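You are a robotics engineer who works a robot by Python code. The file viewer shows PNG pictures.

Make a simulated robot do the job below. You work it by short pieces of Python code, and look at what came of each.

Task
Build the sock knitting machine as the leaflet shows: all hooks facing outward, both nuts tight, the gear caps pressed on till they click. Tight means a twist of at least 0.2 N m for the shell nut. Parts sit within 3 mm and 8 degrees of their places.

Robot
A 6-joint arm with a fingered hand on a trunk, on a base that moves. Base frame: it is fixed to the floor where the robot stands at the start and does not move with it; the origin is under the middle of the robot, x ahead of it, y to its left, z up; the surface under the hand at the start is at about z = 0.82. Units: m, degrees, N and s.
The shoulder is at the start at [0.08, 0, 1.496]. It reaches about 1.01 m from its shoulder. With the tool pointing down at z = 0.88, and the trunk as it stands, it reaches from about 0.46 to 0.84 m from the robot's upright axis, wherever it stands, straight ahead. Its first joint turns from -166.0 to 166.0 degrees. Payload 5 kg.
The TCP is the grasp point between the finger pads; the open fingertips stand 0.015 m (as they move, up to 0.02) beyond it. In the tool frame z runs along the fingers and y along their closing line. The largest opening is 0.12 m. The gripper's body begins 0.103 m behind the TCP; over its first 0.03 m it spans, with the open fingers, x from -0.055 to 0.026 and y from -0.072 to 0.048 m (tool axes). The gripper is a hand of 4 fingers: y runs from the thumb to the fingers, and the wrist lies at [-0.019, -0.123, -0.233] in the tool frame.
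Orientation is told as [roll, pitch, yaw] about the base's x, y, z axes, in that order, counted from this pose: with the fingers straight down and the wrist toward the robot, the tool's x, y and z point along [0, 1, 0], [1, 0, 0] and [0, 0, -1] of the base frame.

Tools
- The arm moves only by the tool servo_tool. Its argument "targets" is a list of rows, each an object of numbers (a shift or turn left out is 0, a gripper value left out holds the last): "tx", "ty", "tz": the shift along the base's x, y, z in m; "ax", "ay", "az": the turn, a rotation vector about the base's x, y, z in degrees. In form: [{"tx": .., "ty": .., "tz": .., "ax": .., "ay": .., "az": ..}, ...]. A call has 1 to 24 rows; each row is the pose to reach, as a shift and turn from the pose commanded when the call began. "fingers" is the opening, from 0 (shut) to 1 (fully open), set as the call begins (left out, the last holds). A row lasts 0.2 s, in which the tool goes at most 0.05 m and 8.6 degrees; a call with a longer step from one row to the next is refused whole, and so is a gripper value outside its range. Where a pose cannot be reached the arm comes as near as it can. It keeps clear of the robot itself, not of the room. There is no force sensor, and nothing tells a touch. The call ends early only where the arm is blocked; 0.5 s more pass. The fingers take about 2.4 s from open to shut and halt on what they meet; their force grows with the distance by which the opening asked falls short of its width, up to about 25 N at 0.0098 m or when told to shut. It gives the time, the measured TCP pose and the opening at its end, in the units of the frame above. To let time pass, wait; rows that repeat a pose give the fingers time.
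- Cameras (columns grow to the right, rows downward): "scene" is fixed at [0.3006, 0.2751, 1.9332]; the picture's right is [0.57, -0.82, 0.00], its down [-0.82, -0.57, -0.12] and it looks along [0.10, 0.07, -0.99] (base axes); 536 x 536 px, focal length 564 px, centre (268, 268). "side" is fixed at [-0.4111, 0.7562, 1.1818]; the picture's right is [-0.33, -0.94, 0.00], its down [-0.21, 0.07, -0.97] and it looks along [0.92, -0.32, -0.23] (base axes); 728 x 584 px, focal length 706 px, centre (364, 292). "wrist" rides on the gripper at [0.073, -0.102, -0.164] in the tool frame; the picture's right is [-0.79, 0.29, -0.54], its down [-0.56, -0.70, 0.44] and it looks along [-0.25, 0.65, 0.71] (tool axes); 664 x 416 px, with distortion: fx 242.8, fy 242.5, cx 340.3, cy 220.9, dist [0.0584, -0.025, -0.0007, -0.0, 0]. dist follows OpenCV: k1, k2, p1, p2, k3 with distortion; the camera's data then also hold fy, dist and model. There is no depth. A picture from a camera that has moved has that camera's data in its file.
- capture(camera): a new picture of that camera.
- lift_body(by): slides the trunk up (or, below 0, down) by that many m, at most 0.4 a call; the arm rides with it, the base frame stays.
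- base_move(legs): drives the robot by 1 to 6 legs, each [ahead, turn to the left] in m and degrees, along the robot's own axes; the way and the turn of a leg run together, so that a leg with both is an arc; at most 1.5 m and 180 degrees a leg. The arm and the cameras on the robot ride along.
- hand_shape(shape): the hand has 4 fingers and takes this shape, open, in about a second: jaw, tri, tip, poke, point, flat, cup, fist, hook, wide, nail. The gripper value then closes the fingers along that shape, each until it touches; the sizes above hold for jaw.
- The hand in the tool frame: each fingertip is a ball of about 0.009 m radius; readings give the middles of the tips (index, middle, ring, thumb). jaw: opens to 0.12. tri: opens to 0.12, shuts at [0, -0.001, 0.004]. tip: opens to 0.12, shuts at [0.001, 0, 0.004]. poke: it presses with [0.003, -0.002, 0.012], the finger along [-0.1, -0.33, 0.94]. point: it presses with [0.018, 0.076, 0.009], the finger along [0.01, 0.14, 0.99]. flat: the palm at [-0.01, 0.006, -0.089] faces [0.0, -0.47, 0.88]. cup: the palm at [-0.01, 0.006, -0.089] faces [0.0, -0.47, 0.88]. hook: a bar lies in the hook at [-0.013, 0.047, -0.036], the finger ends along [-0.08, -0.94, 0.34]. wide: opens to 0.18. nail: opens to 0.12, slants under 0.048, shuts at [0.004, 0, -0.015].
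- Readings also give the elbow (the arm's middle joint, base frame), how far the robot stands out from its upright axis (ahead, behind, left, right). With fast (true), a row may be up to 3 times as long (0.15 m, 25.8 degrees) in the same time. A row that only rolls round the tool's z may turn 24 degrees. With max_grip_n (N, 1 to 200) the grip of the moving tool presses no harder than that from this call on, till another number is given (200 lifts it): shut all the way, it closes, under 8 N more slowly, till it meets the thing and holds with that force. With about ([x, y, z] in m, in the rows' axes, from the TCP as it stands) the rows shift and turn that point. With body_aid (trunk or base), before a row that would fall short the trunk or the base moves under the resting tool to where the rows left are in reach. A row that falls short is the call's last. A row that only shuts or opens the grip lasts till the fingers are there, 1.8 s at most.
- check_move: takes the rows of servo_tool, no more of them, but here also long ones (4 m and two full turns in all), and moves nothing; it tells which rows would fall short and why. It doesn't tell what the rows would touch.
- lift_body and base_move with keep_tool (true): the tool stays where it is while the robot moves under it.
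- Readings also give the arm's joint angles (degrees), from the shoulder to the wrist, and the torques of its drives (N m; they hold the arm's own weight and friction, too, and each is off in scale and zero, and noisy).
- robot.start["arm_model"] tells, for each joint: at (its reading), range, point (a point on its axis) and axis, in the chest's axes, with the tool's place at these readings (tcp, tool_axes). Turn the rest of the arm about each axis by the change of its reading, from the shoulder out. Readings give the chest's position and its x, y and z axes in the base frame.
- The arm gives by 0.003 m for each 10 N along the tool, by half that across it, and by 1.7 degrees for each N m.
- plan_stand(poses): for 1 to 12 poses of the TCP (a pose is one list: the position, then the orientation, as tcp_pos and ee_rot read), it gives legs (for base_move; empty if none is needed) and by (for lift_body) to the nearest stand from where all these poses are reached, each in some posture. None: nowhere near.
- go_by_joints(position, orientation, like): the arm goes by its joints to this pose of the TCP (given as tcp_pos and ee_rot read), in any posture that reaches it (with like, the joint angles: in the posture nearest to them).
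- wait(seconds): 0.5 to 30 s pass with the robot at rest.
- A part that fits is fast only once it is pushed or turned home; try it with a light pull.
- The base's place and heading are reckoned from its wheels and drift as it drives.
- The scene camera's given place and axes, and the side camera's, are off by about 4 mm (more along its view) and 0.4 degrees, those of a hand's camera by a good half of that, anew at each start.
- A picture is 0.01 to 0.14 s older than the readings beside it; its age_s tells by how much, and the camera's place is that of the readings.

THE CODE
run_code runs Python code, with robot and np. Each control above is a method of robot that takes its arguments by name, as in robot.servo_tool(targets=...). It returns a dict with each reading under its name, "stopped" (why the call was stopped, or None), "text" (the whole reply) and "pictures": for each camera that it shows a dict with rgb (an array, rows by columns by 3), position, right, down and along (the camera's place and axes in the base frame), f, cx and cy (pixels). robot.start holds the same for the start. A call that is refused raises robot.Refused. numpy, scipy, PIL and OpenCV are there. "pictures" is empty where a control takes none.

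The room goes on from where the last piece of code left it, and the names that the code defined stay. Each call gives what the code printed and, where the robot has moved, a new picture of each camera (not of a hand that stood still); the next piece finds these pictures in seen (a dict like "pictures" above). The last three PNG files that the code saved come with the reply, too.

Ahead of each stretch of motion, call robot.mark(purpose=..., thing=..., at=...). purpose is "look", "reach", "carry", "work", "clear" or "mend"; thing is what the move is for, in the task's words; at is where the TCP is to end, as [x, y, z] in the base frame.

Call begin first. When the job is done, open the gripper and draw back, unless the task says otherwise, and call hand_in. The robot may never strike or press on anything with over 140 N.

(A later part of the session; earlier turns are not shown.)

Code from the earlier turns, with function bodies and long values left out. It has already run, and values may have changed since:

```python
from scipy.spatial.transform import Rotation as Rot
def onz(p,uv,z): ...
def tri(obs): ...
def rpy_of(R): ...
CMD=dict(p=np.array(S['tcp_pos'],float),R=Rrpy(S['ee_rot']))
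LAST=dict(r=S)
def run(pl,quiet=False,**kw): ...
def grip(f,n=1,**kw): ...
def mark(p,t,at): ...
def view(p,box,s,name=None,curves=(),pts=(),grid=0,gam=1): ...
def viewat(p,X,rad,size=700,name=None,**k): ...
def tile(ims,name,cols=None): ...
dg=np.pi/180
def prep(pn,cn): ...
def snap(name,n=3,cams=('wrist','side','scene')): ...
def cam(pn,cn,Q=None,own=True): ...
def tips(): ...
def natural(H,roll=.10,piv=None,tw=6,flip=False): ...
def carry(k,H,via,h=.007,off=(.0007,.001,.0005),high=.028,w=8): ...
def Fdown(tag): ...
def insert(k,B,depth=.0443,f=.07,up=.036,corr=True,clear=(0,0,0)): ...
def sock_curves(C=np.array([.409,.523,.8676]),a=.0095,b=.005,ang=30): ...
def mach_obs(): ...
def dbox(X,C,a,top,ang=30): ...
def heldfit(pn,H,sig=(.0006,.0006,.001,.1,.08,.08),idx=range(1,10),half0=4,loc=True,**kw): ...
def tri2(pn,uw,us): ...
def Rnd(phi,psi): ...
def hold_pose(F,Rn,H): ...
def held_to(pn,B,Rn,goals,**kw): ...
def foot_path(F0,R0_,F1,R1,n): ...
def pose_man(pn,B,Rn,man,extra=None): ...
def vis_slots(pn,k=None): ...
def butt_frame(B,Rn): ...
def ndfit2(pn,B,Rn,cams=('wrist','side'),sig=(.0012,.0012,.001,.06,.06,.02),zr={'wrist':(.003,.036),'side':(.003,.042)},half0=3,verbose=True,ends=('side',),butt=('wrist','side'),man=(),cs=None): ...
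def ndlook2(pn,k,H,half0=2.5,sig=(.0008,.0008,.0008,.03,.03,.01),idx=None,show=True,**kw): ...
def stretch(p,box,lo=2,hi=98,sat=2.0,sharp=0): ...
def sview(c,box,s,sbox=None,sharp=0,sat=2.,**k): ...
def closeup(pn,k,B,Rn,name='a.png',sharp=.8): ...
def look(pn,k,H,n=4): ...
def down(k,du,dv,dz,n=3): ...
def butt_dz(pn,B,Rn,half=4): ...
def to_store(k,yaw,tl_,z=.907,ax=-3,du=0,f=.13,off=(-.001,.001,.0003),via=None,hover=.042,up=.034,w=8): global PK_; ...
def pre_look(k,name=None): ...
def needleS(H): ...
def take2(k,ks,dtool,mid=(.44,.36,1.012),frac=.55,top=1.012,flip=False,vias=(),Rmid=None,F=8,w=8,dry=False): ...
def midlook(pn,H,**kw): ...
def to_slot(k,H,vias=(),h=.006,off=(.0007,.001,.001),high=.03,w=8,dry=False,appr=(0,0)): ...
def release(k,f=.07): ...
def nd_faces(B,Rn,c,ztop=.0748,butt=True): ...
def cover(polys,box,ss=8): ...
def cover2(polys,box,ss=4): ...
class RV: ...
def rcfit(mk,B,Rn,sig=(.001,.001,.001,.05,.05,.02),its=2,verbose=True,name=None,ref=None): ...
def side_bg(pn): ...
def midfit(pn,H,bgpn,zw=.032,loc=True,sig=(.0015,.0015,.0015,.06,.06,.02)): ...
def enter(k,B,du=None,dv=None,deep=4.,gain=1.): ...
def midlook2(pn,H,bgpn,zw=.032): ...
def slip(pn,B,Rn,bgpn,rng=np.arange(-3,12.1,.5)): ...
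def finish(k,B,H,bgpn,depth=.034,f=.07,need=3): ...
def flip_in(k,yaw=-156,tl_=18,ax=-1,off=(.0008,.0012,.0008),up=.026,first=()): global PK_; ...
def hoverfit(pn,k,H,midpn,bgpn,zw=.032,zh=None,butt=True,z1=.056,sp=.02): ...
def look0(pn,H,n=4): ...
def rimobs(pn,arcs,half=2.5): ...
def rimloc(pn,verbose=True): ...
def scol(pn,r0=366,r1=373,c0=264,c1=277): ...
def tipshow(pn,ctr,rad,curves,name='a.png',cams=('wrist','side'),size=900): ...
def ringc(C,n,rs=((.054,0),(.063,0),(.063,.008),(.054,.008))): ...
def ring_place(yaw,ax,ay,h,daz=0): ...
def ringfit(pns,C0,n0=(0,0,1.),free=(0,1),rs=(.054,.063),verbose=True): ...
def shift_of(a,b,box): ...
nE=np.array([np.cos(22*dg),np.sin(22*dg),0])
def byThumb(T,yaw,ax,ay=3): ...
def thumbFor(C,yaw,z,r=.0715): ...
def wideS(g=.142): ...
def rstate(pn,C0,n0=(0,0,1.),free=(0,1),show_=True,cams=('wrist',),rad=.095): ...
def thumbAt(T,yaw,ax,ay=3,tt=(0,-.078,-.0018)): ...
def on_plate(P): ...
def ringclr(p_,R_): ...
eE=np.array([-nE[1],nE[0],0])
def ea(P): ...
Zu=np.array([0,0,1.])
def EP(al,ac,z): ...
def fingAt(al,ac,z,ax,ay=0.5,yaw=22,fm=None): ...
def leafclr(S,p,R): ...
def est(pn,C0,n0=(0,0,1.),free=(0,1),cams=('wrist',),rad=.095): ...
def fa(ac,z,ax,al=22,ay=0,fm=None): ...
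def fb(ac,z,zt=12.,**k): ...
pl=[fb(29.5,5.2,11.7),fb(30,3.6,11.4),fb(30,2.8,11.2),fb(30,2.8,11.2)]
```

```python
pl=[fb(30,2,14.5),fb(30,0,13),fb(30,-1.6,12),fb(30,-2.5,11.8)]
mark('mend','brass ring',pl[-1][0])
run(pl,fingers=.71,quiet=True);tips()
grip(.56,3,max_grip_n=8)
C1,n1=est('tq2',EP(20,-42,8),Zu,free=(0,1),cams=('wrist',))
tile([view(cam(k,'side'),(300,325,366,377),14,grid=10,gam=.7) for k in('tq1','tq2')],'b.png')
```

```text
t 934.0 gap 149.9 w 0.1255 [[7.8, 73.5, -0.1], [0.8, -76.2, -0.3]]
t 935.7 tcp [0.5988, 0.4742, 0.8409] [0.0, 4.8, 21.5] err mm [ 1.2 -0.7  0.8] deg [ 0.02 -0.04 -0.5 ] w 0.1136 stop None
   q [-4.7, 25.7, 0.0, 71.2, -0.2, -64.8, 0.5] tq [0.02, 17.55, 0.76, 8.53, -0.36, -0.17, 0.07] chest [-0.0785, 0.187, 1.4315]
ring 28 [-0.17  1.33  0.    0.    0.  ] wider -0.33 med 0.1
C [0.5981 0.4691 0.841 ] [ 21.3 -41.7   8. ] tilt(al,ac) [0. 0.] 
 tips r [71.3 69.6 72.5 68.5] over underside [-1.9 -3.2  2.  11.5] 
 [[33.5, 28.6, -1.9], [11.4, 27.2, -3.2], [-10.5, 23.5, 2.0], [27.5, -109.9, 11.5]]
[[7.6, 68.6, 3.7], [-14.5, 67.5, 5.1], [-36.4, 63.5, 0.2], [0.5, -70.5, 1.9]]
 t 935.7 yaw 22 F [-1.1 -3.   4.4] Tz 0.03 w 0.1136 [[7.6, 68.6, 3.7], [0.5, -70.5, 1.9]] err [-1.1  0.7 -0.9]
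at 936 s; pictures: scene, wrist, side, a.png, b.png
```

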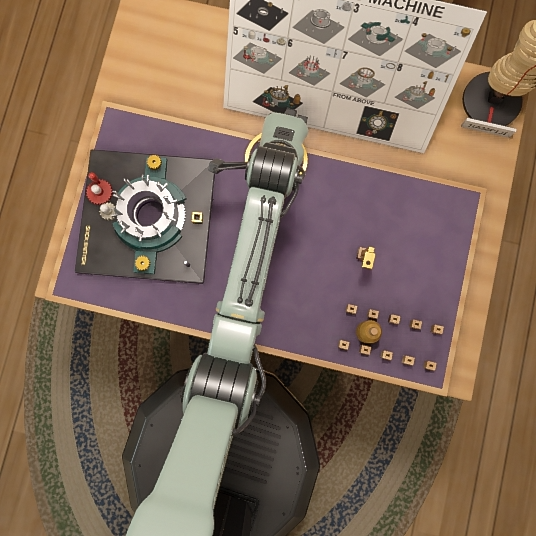

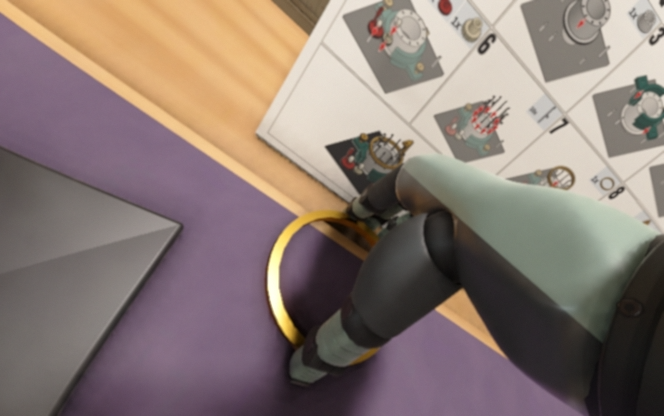

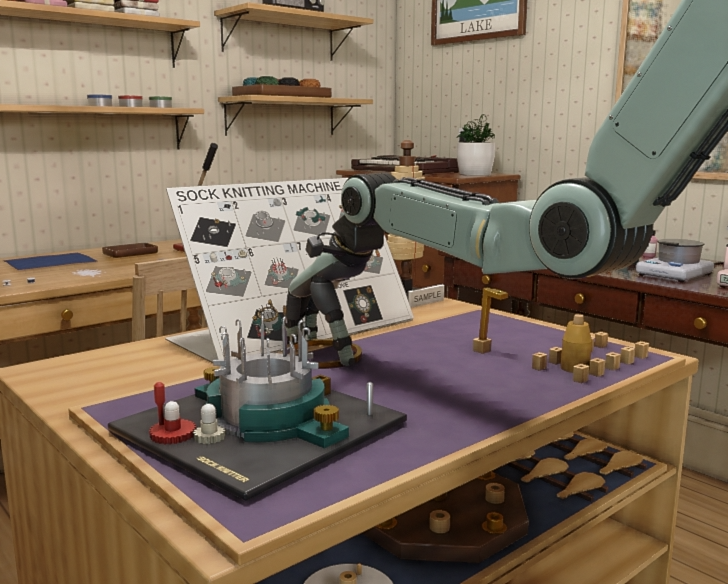

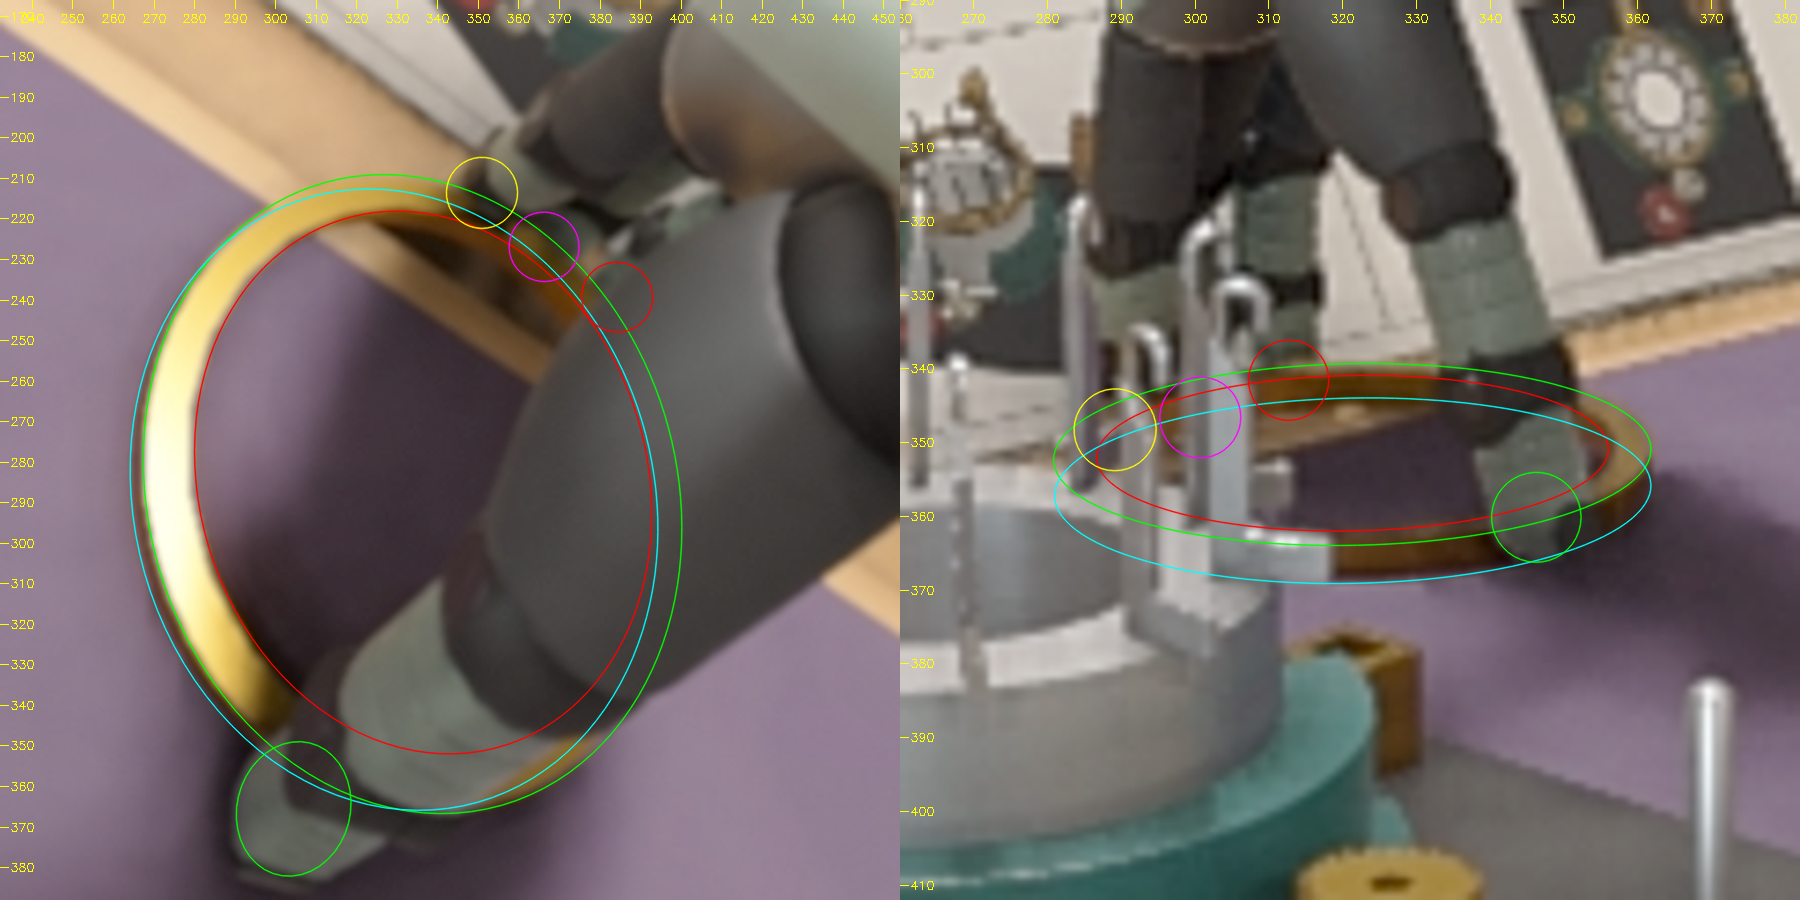

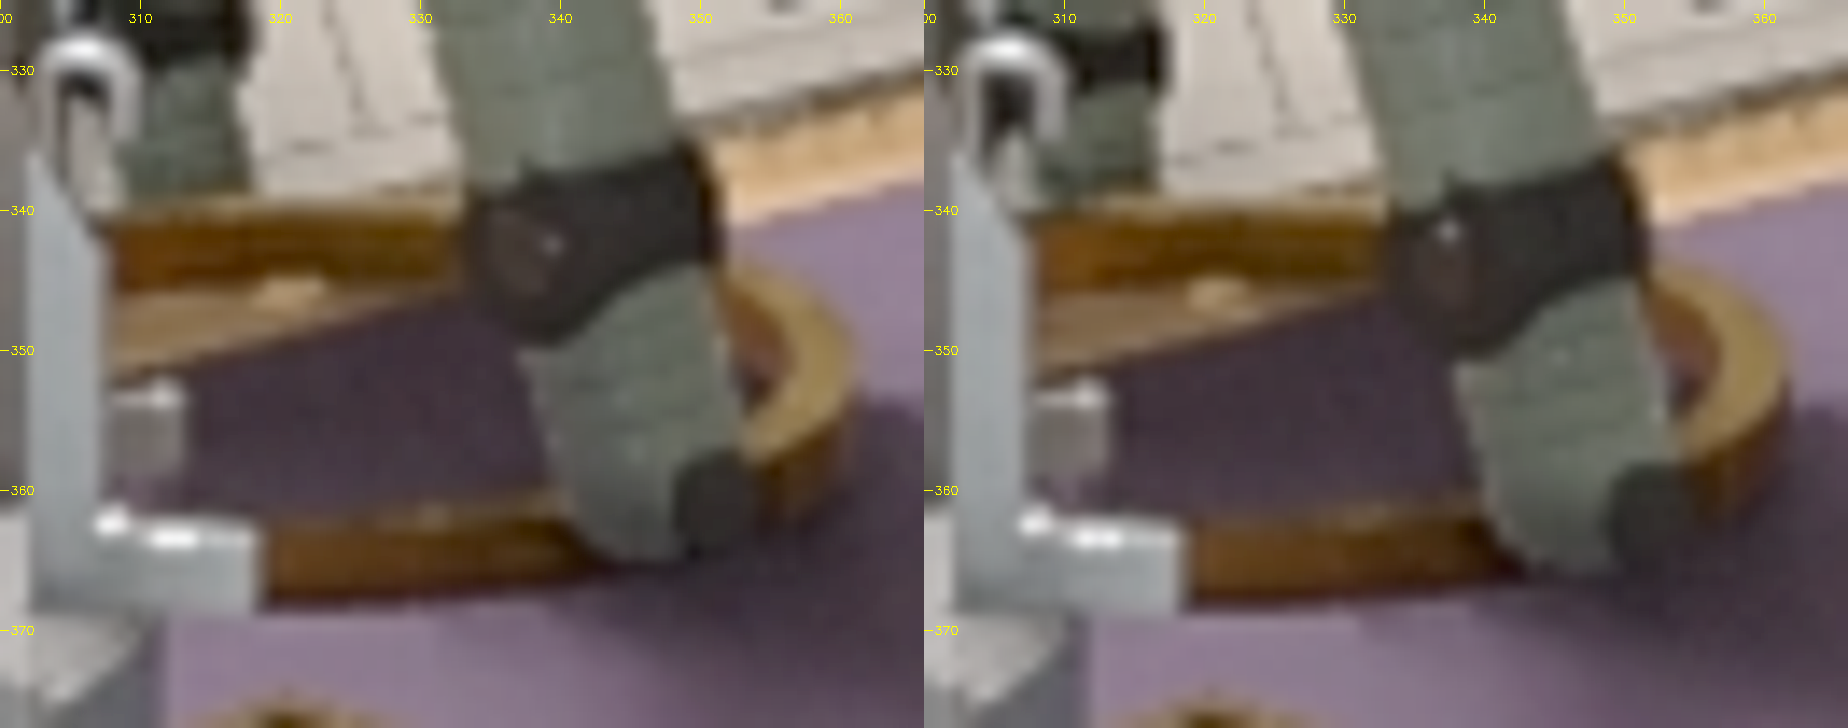

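```python
tt=np.array([.0005,-.0705,.002]);TT=CMD['p']+CMD['R']@tt;ax0=rpy_of(CMD['R'])[1];print(TT,ax0)
pl=[thumbAt(TT,22,a,0,tt) for a in(3.8,2,0,-2,-4,-5.8,-6.8)]
mark('mend','brass ring',pl[-1][0])
run(pl)
th=10.5*dg;Lp=EP(20.5,-42-62.6,0);Cg=Lp+(nE*np.cos(th)+Zu*np.sin(th))*.0626+(Zu*np.cos(th)-nE*np.sin(th))*.008
C1,n1=est('tq3',Cg,Zu*np.cos(th)-nE*np.sin(th),free=(0,1,2,3,4),cams=('wrist','side'))
```

```text
[0.5322 0.449  0.844 ] 4.847678479161487
t 937.5 tcp [0.5956, 0.4738, 0.8543] [0.2, -6.5, 21.6] err mm [-1.4 -0.9 -0.1] deg [ 0.07  0.35 -0.38] w 0.1115 stop None
   q [-4.6, 18.2, 0.0, 80.7, -0.2, -55.4, 0.5] tq [-0.59, 21.24, 0.52, 11.95, 0.01, 1.7, 0.17] chest [-0.0796, 0.1867, 1.4303]
ring 23 [ 21.21   5.05 -11.61 -11.63   6.32] wider -0.27 med 0.1
C [0.617  0.4724 0.8407] [ 17.2 -22.9   7.7] tilt(al,ac) [ 8.3 -0.3] 
 tips r [35.8 41.6 48.9 80.6] over underside [20.4 20.8 22.6 10.8] 
 [[32.4, 10.1, 18.1], [11.4, 17.9, 21.7], [-11.4, 14.7, 26.8], [26.6, -103.0, 8.7]]
[[7.3, 52.2, 8.3], [-13.6, 60.4, 5.6], [-36.4, 58.0, 0.1], [0.8, -61.3, 4.9]]
 t 937.5 yaw 22 F [0.1 1.4 0.1] Tz -0.08 w 0.1115 [[7.3, 52.2, 8.3], [0.8, -61.3, 4.9]] err [-0.3 -1.6 -0.1]
at 942 s; pictures: scene, wrist, side, a.png
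```

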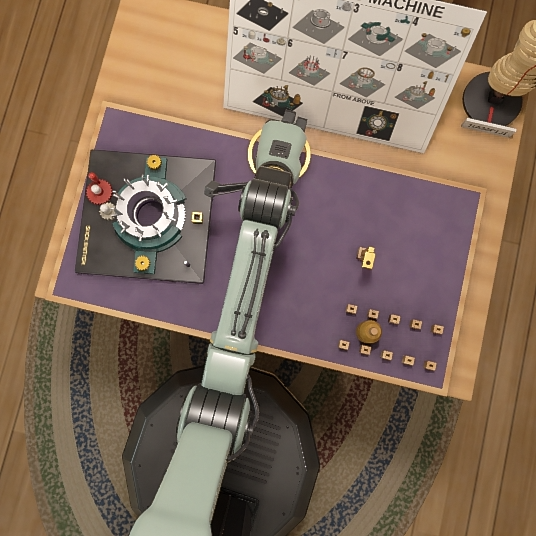

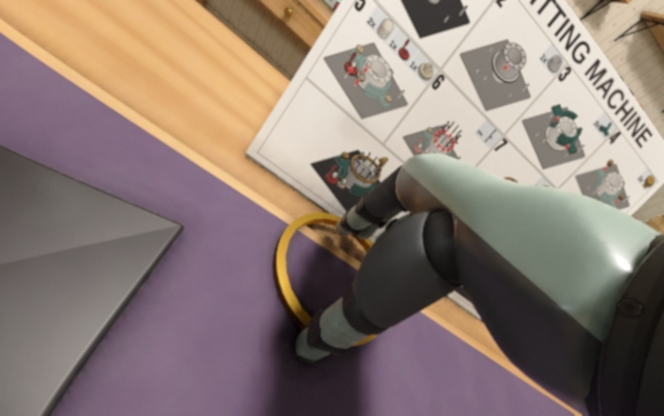

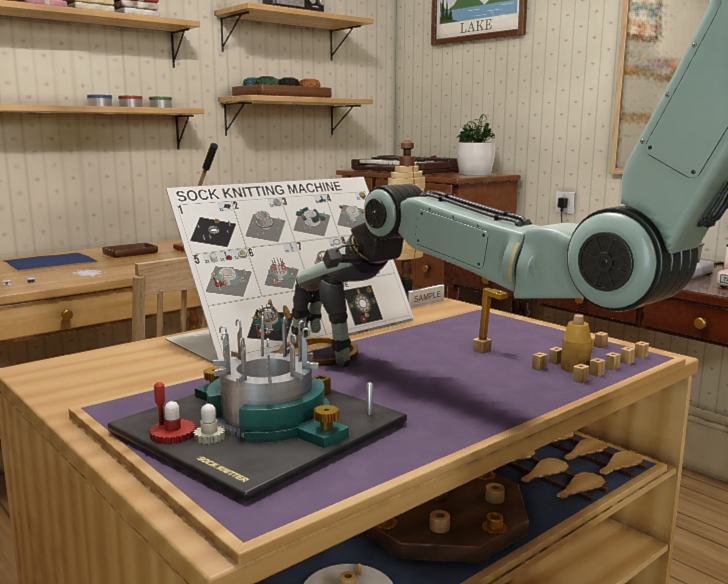

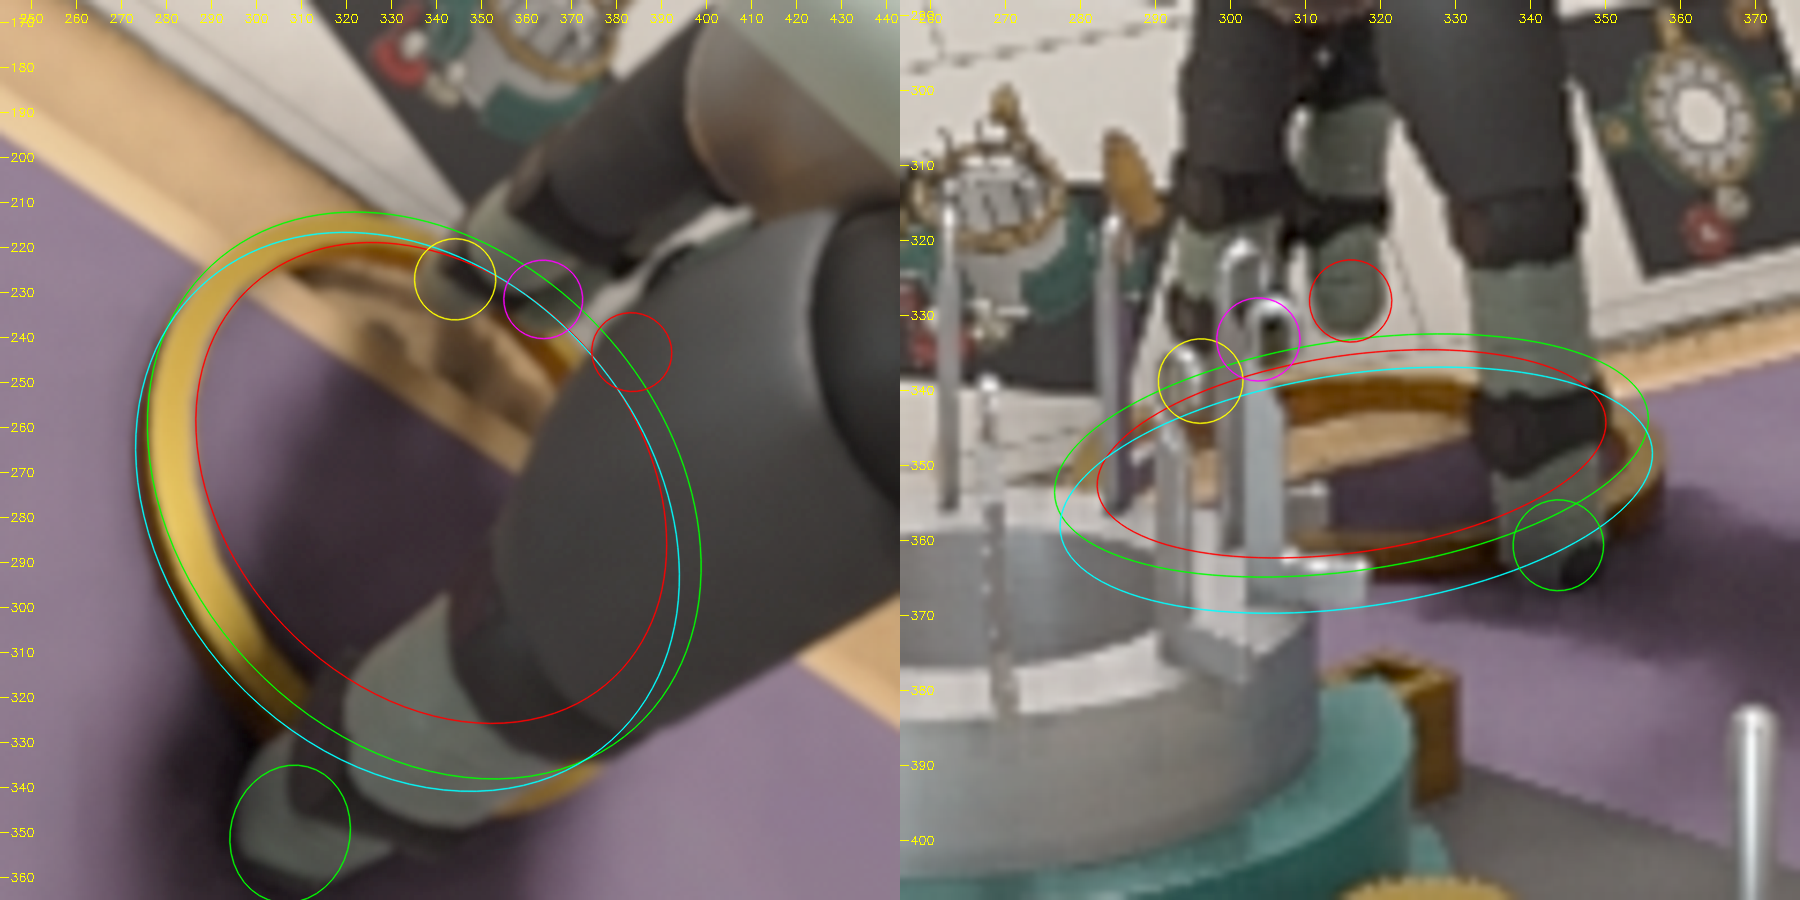

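```python
snap('tq4',3);prep('tq4','wrist')
C1,n1=ringfit([('tq4','wrist'),('tq4','scene')],EP(19,-31,8),Zu,(0,1));C1,n1=ringfit([('tq4','wrist'),('tq4','scene')],C1,Zu,(0,1));print(ea(C1),C1)
tile([view(cam(k,'wrist'),(235,115,300,180),14,grid=5) for k in('tq4','tq2')],'a.png')
tile([view(cam(k,'wrist'),(150,195,215,260),14,grid=5) for k in('tq4','tq2')],'b.png')
tile([viewat(cam('tq4',cn),C1,.095,640,gam=.75,grid=10,curves=ringc(C1,n1)[:3]) for cn in ('wrist','side','scene')],'c.png')
```

```text
ring 55 [ 2.22 -0.31  0.    0.    0.  ] wider -0.32 med 0.12
ring 55 [0.04 0.01 0.   0.   0.  ] wider -0.32 med 0.13
[ 17.9 -29.    8. ] [0.6112 0.4707 0.841 ]
at 947 s; pictures: a.png, b.png, c.png
```

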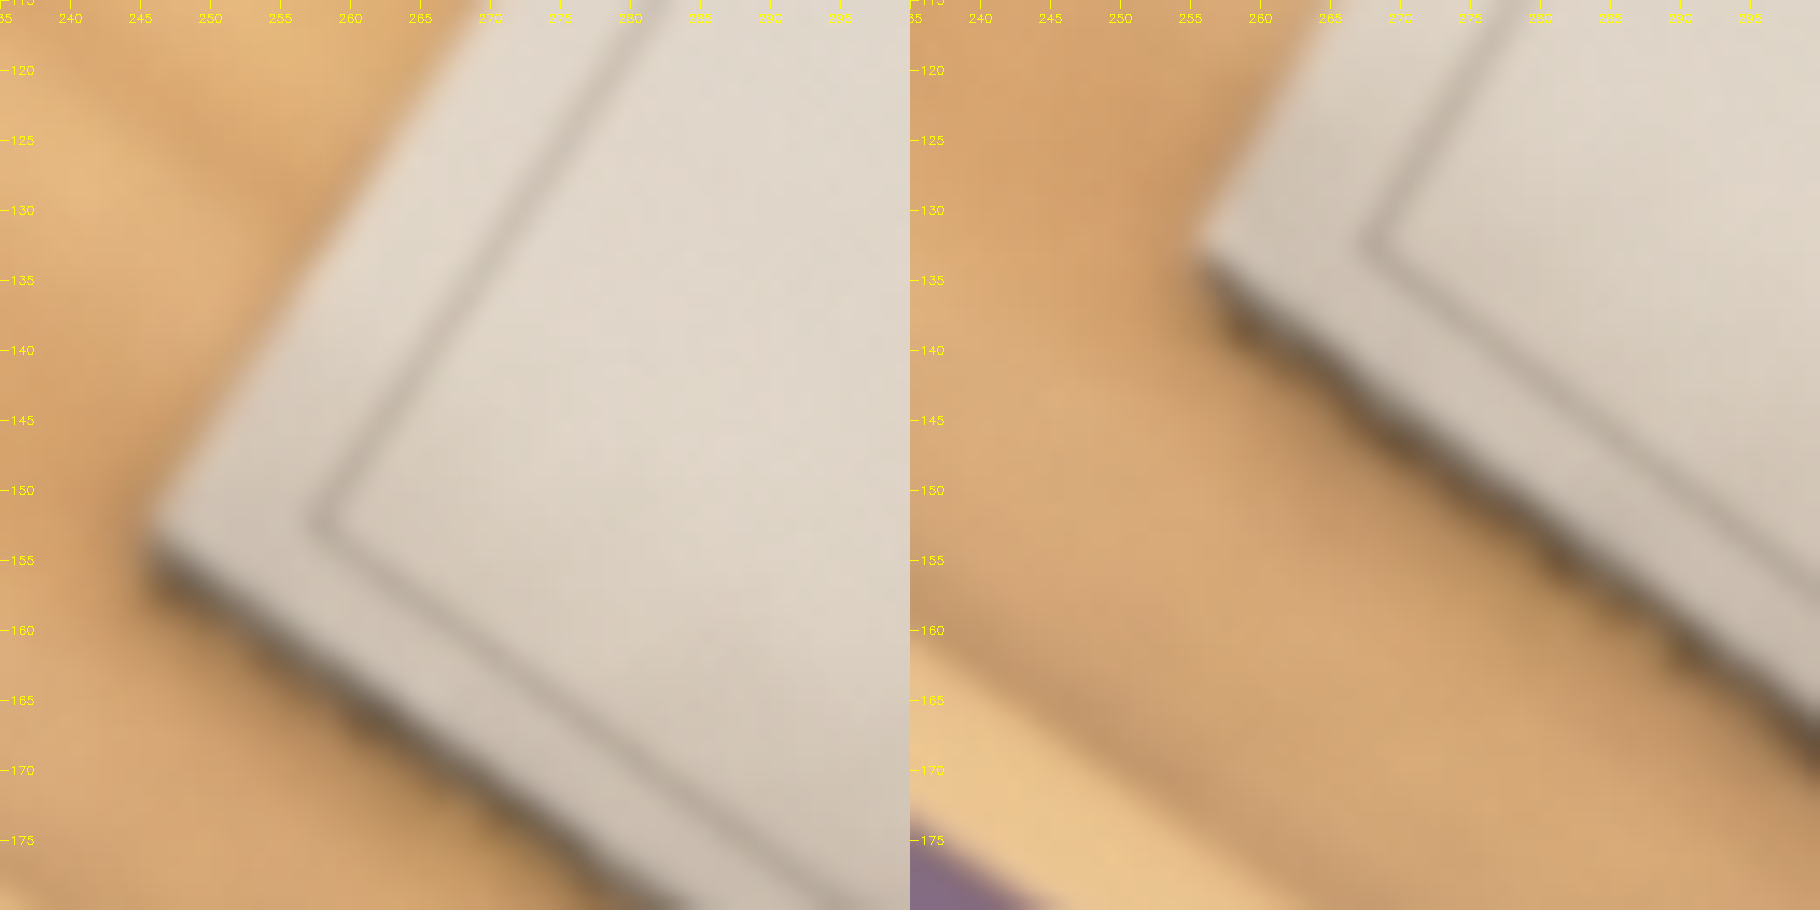

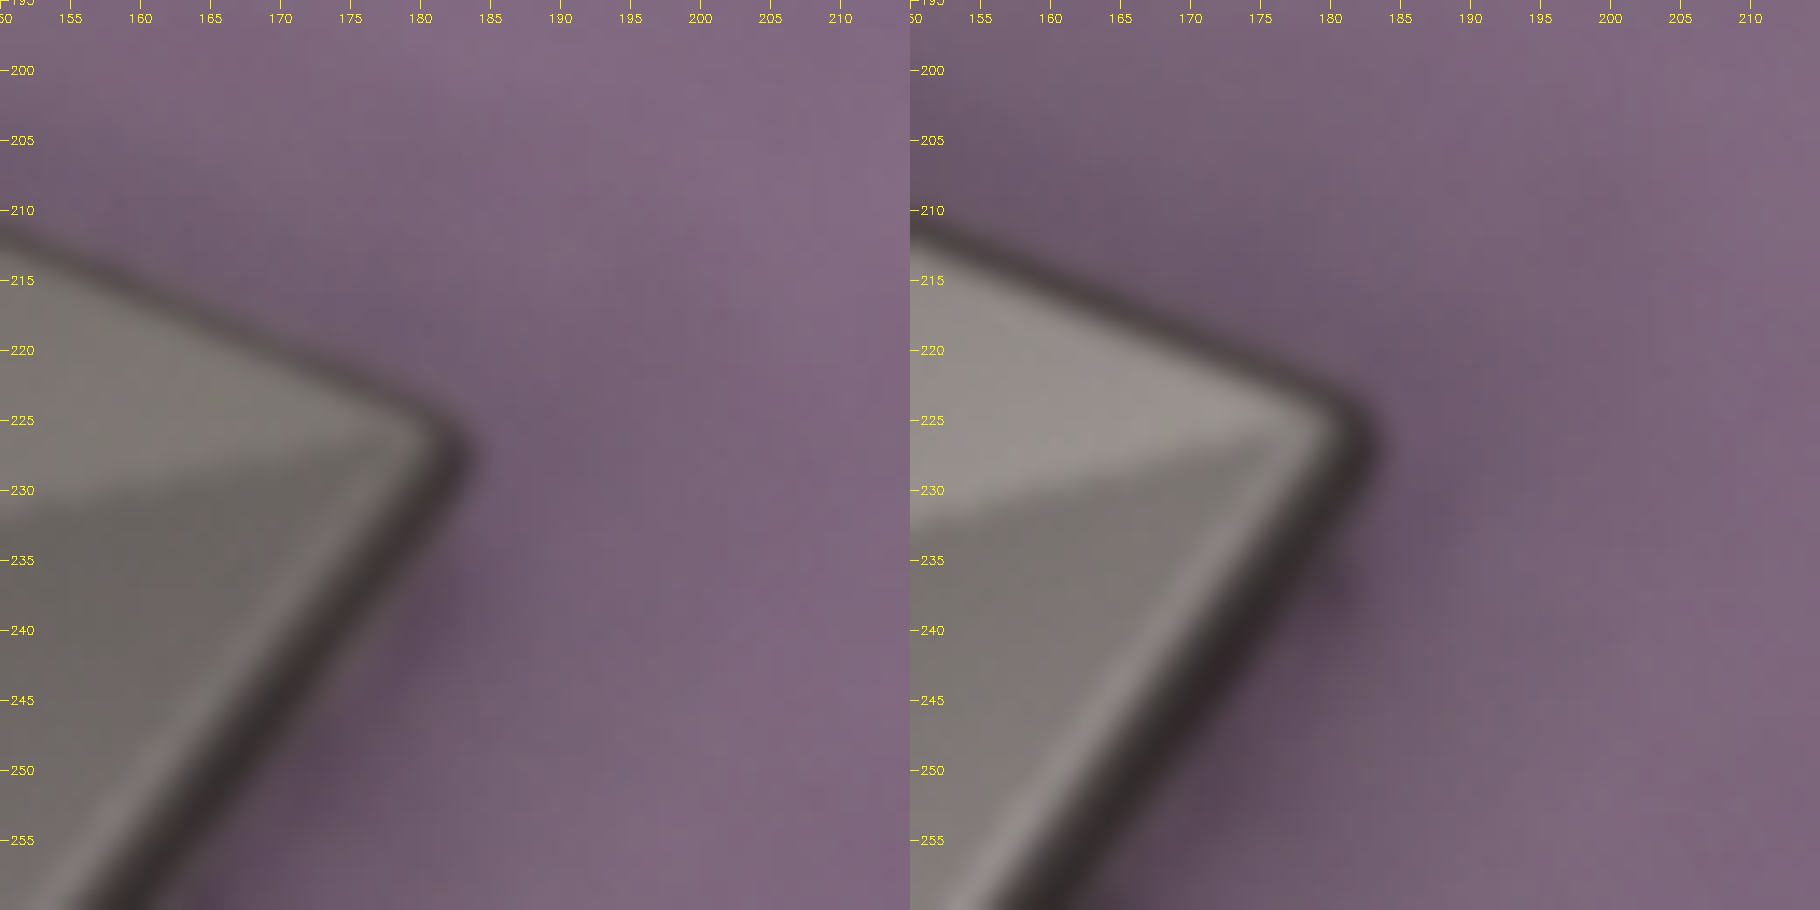

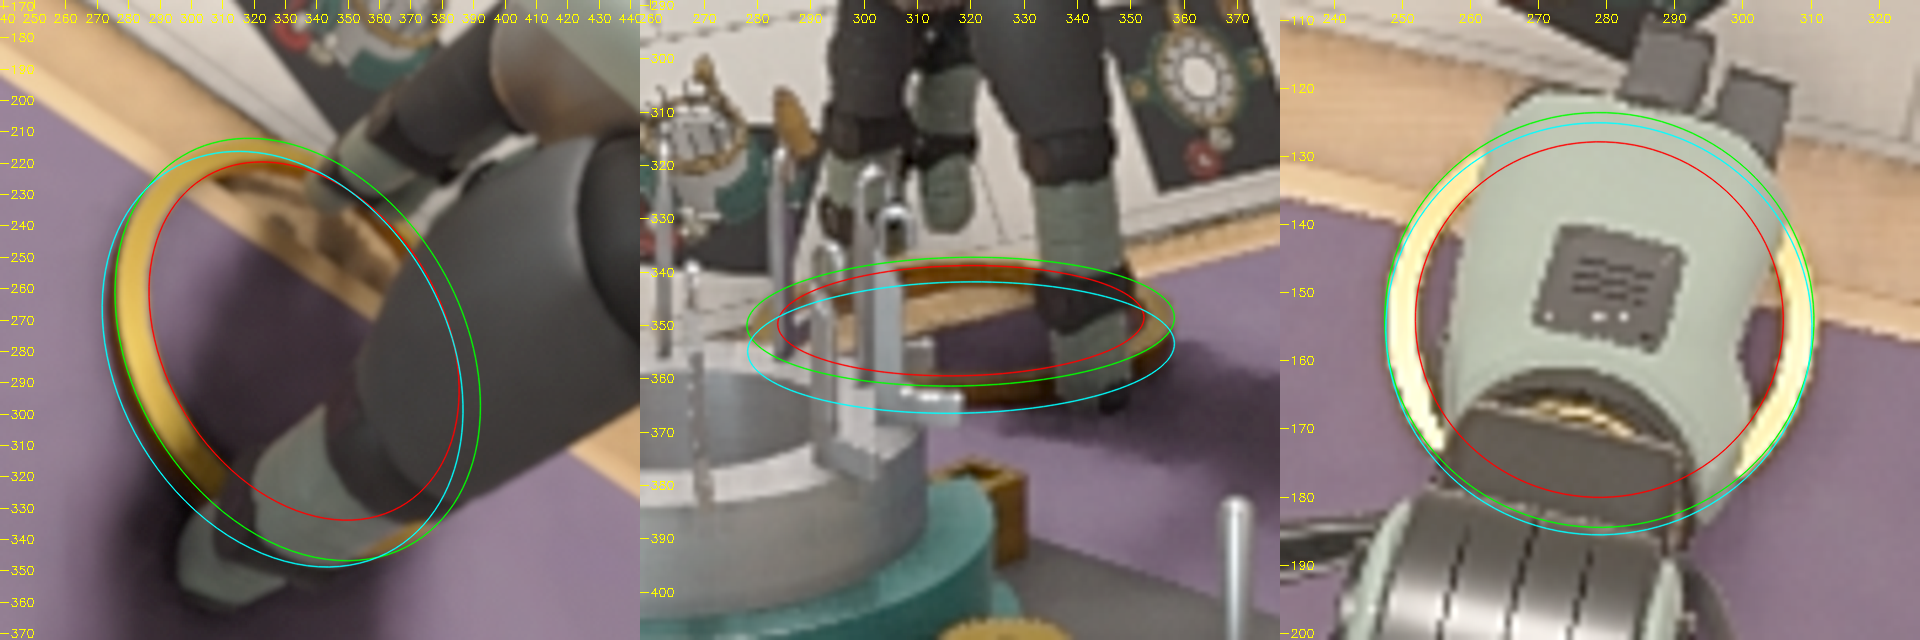

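```python
for k in('tq3','tq4'):
    C_,n_=ringfit([(k,'wrist'),(k,'scene')],C1,Zu,(0,1));print(k,ea(C_))
for k,L_,K_ in(('tq4',(245.3,153.2),(184.4,227)),('tq2',(255.3,132.8),(184.2,225.5))):
    c=cam(k,'wrist');print(k,[ea(onz(c,L_,z)).tolist() for z in(.821,.823)],[ea(onz(c,K_,z)).tolist() for z in(.840,.845)])
X,e=tri([(cam('tq4','wrist'),(245.3,153.2)),(cam('tq2','wrist'),(255.3,132.8)),(cam('sw1','scene'),(223.5,107.7))]);print(ea(X),e)
a=cam('tq3','wrist')['f32'];b=cam('tq4','wrist')['f32']
from PIL import Image
D=np.clip(abs(a-b).mean(2)*6,0,255).astype(np.uint8);a2=cam('tq3','side')['f32'];b2=cam('tq4','side')['f32'];D2=np.clip(abs(a2-b2).mean(2)*6,0,255).astype(np.uint8)
Image.fromarray(np.hstack([np.pad(D,((0,168),(0,0))),D2])).save('a.png')
print(LAST['r']['text'])
```

```text
ring 56 [-0.01 -0.01  0.    0.    0.  ] wider -0.33 med 0.14
tq3 [ 17.9 -29.    8. ]
ring 55 [0. 0. 0. 0. 0.] wider -0.32 med 0.13
tq4 [ 17.9 -29.    8. ]
tq4 [[153.5, 49.9, -12.0], [152.9, 47.6, -10.0]] [[138.3, -68.7, 7.0], [137.2, -71.6, 12.0]]
tq2 [[153.3, 49.2, -12.0], [152.8, 47.3, -10.0]] [[138.4, -69.2, 7.0], [137.4, -70.9, 12.0]]
[152.2  46.1  -8.7] [array([0.3, 0.2]), array([0.2, 0.2]), array([-0.3, -0. ])]
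time_s: 937.5
tcp_pos: [0.5956, 0.4738, 0.8543]
ee_rot: [0.2, -6.5, 21.6]
grip_width: 0.1115
shape: wide
fingertips: [[0.0073, 0.0522, 0.0083], [-0.0136, 0.0604, 0.0056], [-0.0364, 0.058, 0.0001], [0.0008, -0.0613, 0.0049]]
joint angles: [-4.6, 18.2, 0.0, 80.7, -0.2, -55.4, 0.5]
joint torques: [-0.59, 21.24, 0.52, 11.95, 0.01, 1.7, 0.17]
elbow: [0.1487, 0.2748, 1.058]
joints allow a turn about the tool's z of: [110.0, -90.0]
trunk travel left (down, up): [-0.71, 0.13]
robot x, y, heading: [-0.0808, 0.1861, 17.5]
stands out: [0.816, 0.296, 0.338, 0.338]
chest position: [-0.0796, 0.1867, 1.4303]
chest axes: [[0.9542, 0.2991, 0.0004], [-0.2991, 0.9542, 0.0001], [-0.0003, -0.0002, 1.0]]
at 947 s; pictures: a.png
```

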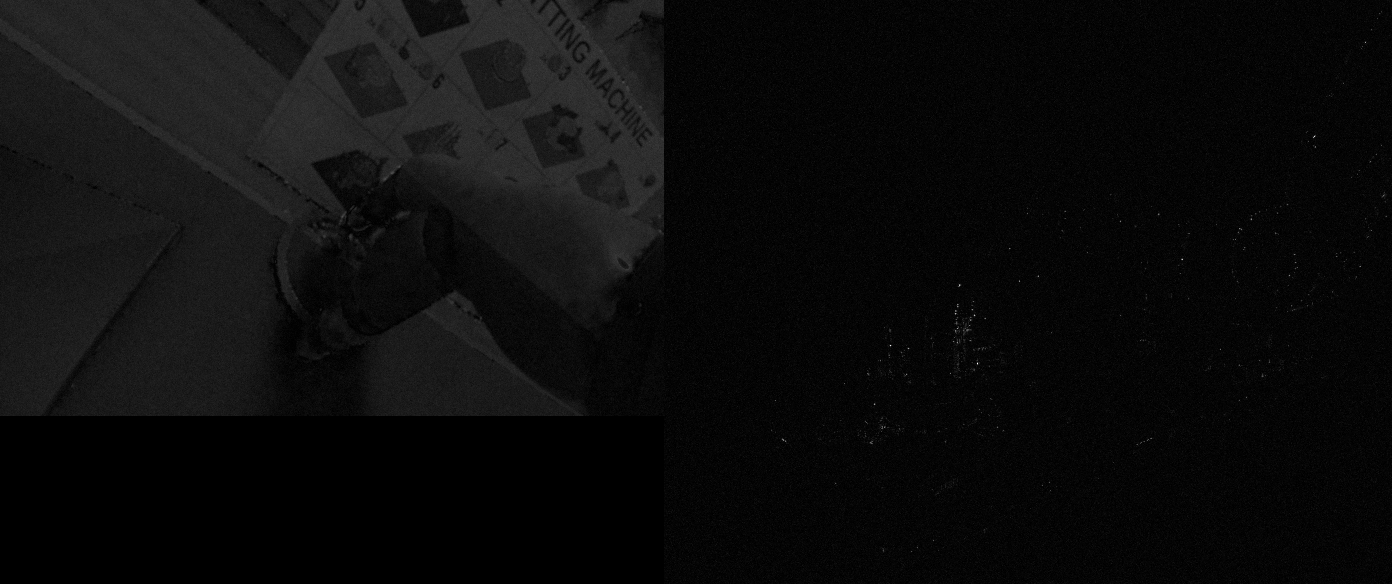

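```python
AL=20.
pl=[fb(*a,al=AL) for a in((31,25,13.5),(34,23,13.5),(38,19,13),(39.5,16,12.5))]
mark('mend','brass ring',fb(31,1.8,11,al=AL)[0])
run(pl,fingers=.72,quiet=True);print(np.round(np.array(LAST['r']['fingertips'])*1e3,1).tolist())
C1,n1=est('tr0',C1,Zu,free=(0,1),cams=('wrist',))
```

```text
[[7.3, 71.5, 3.1], [-13.7, 74.3, 3.4], [-35.5, 74.4, -3.1], [-0.3, -74.8, -0.1]]
ring 32 [ 0.74 -1.83  0.    0.    0.  ] wider -0.54 med 0.08
C [0.6119 0.4688 0.841 ] [ 15.9 -29.    8. ] tilt(al,ac) [0. 0.] 
 tips r [68.6 70.6 76.1 79.2] over underside [14.4 14.3 20.8 12.6] 
 [[28.4, 38.4, 14.4], [7.4, 41.1, 14.3], [-14.4, 40.8, 20.8], [22.0, -107.9, 12.6]]
[[7.3, 71.5, 3.1], [-13.7, 74.3, 3.4], [-35.5, 74.4, -3.1], [-0.3, -74.8, -0.1]]
 t 948.8 yaw 22 F [-0.   0.   0.4] Tz -0.09 w 0.1269 [[7.3, 71.5, 3.1], [-0.3, -74.8, -0.1]] err [-1.1 -1.3  0.9]
at 949 s; pictures: scene, wrist, side, a.png
```

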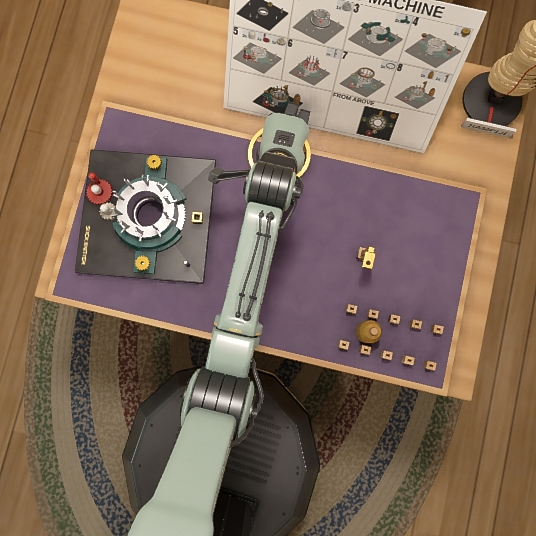

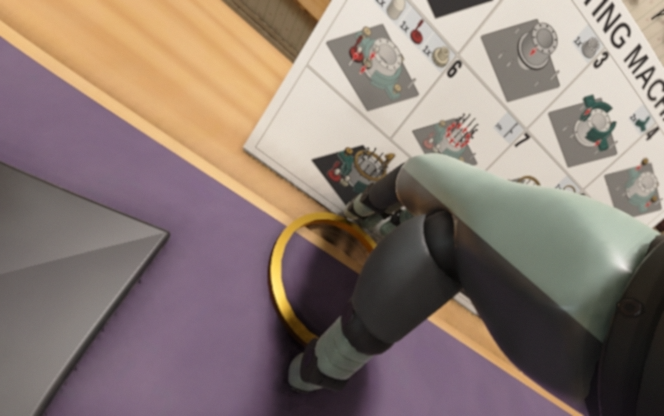

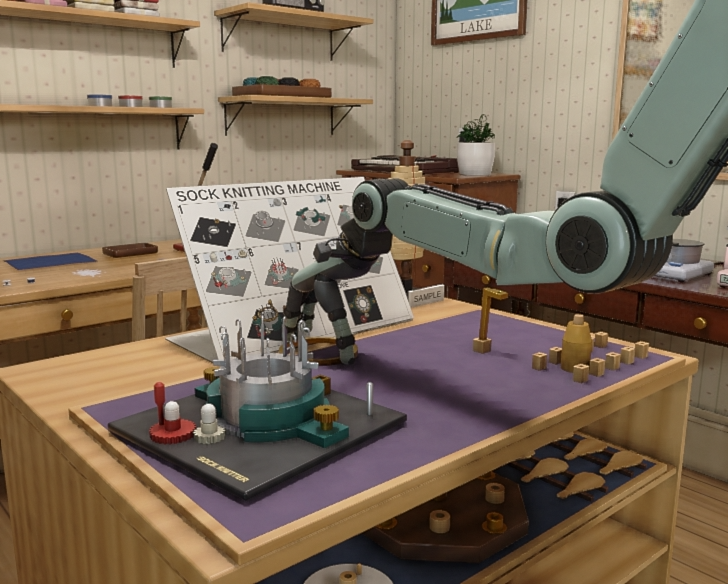

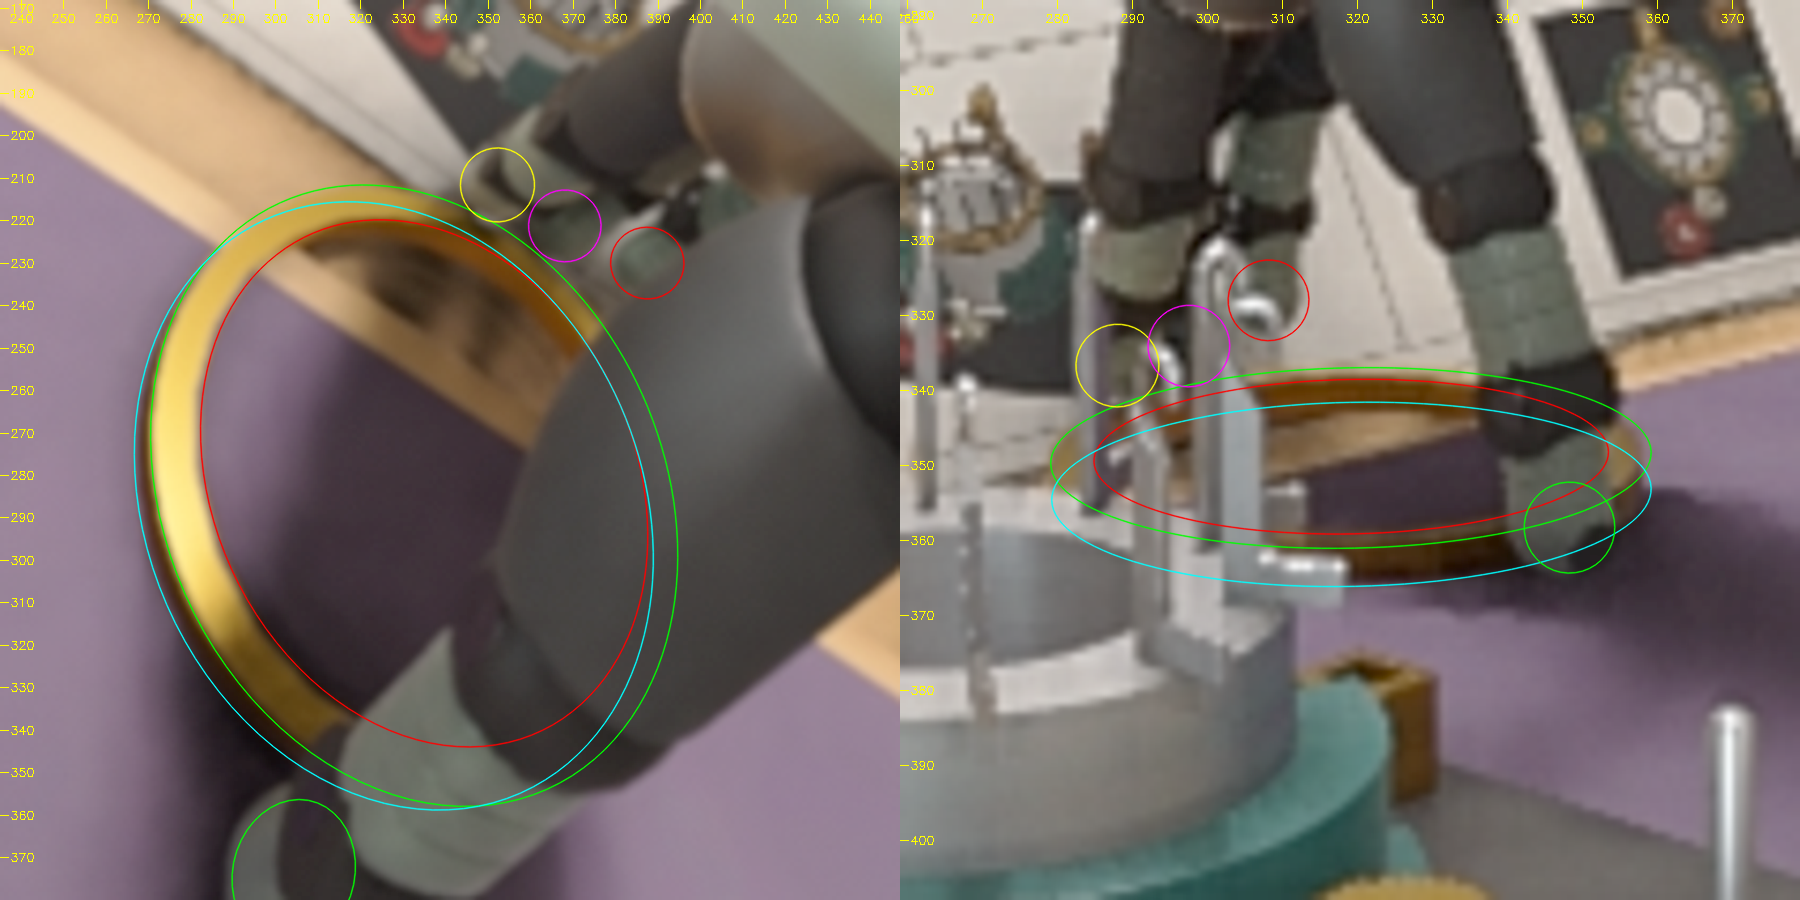

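```python
AL=19.5
run([fb(*a,al=AL) for a in((38.6,15.6,12.5),(38.1,14.3,12.4),(38,12.8,12.3),(37.9,11.4,12.2))])
C1,n1=est('tr1',EP(16.5,-29.5,11),Rot.from_rotvec(eE*6*dg).apply(Zu),free=(0,1),cams=('wrist',))
tile([view(cam(k,'side'),(300,325,366,377),14,grid=10,gam=.7) for k in('tr0','tr1')],'b.png')
```

```text
t 950.1 tcp [0.6047, 0.4743, 0.8462] [0.1, -0.5, 21.7] err mm [-0.7 -1.  -1. ] deg [ 0.05  0.13 -0.3 ] w 0.1269 stop None
   q [-4.4, 23.1, 0.0, 74.6, -0.2, -60.2, 0.2] tq [-0.46, 20.99, 0.61, 10.84, -0.01, 1.08, 0.18] chest [-0.0791, 0.187, 1.4303]
ring 22 [-2.7   0.24  0.    0.    0.  ] wider -0.31 med 0.1
C [0.6085 0.4695 0.844 ] [ 17.7 -31.9  11. ] tilt(al,ac) [0. 6.] 
 tips r [71.1 73.  78.2 76.2] over underside [17.4 15.8 22.3  2.5] 
 [[30.0, 38.7, 13.0], [8.1, 40.9, 11.2], [-13.7, 40.8, 17.8], [22.5, -108.1, 13.4]]
[[8.1, 72.0, 1.5], [-13.7, 74.3, 3.4], [-35.5, 74.4, -3.1], [-0.3, -74.8, -0.1]]
 t 950.1 yaw 22 F [-0.1 -0.1  1. ] Tz -0.04 w 0.1269 [[8.1, 72.0, 1.5], [-0.3, -74.8, -0.1]] err [-0.7 -1.   1. ]
at 950 s; pictures: scene, wrist, side, a.png, b.png
```

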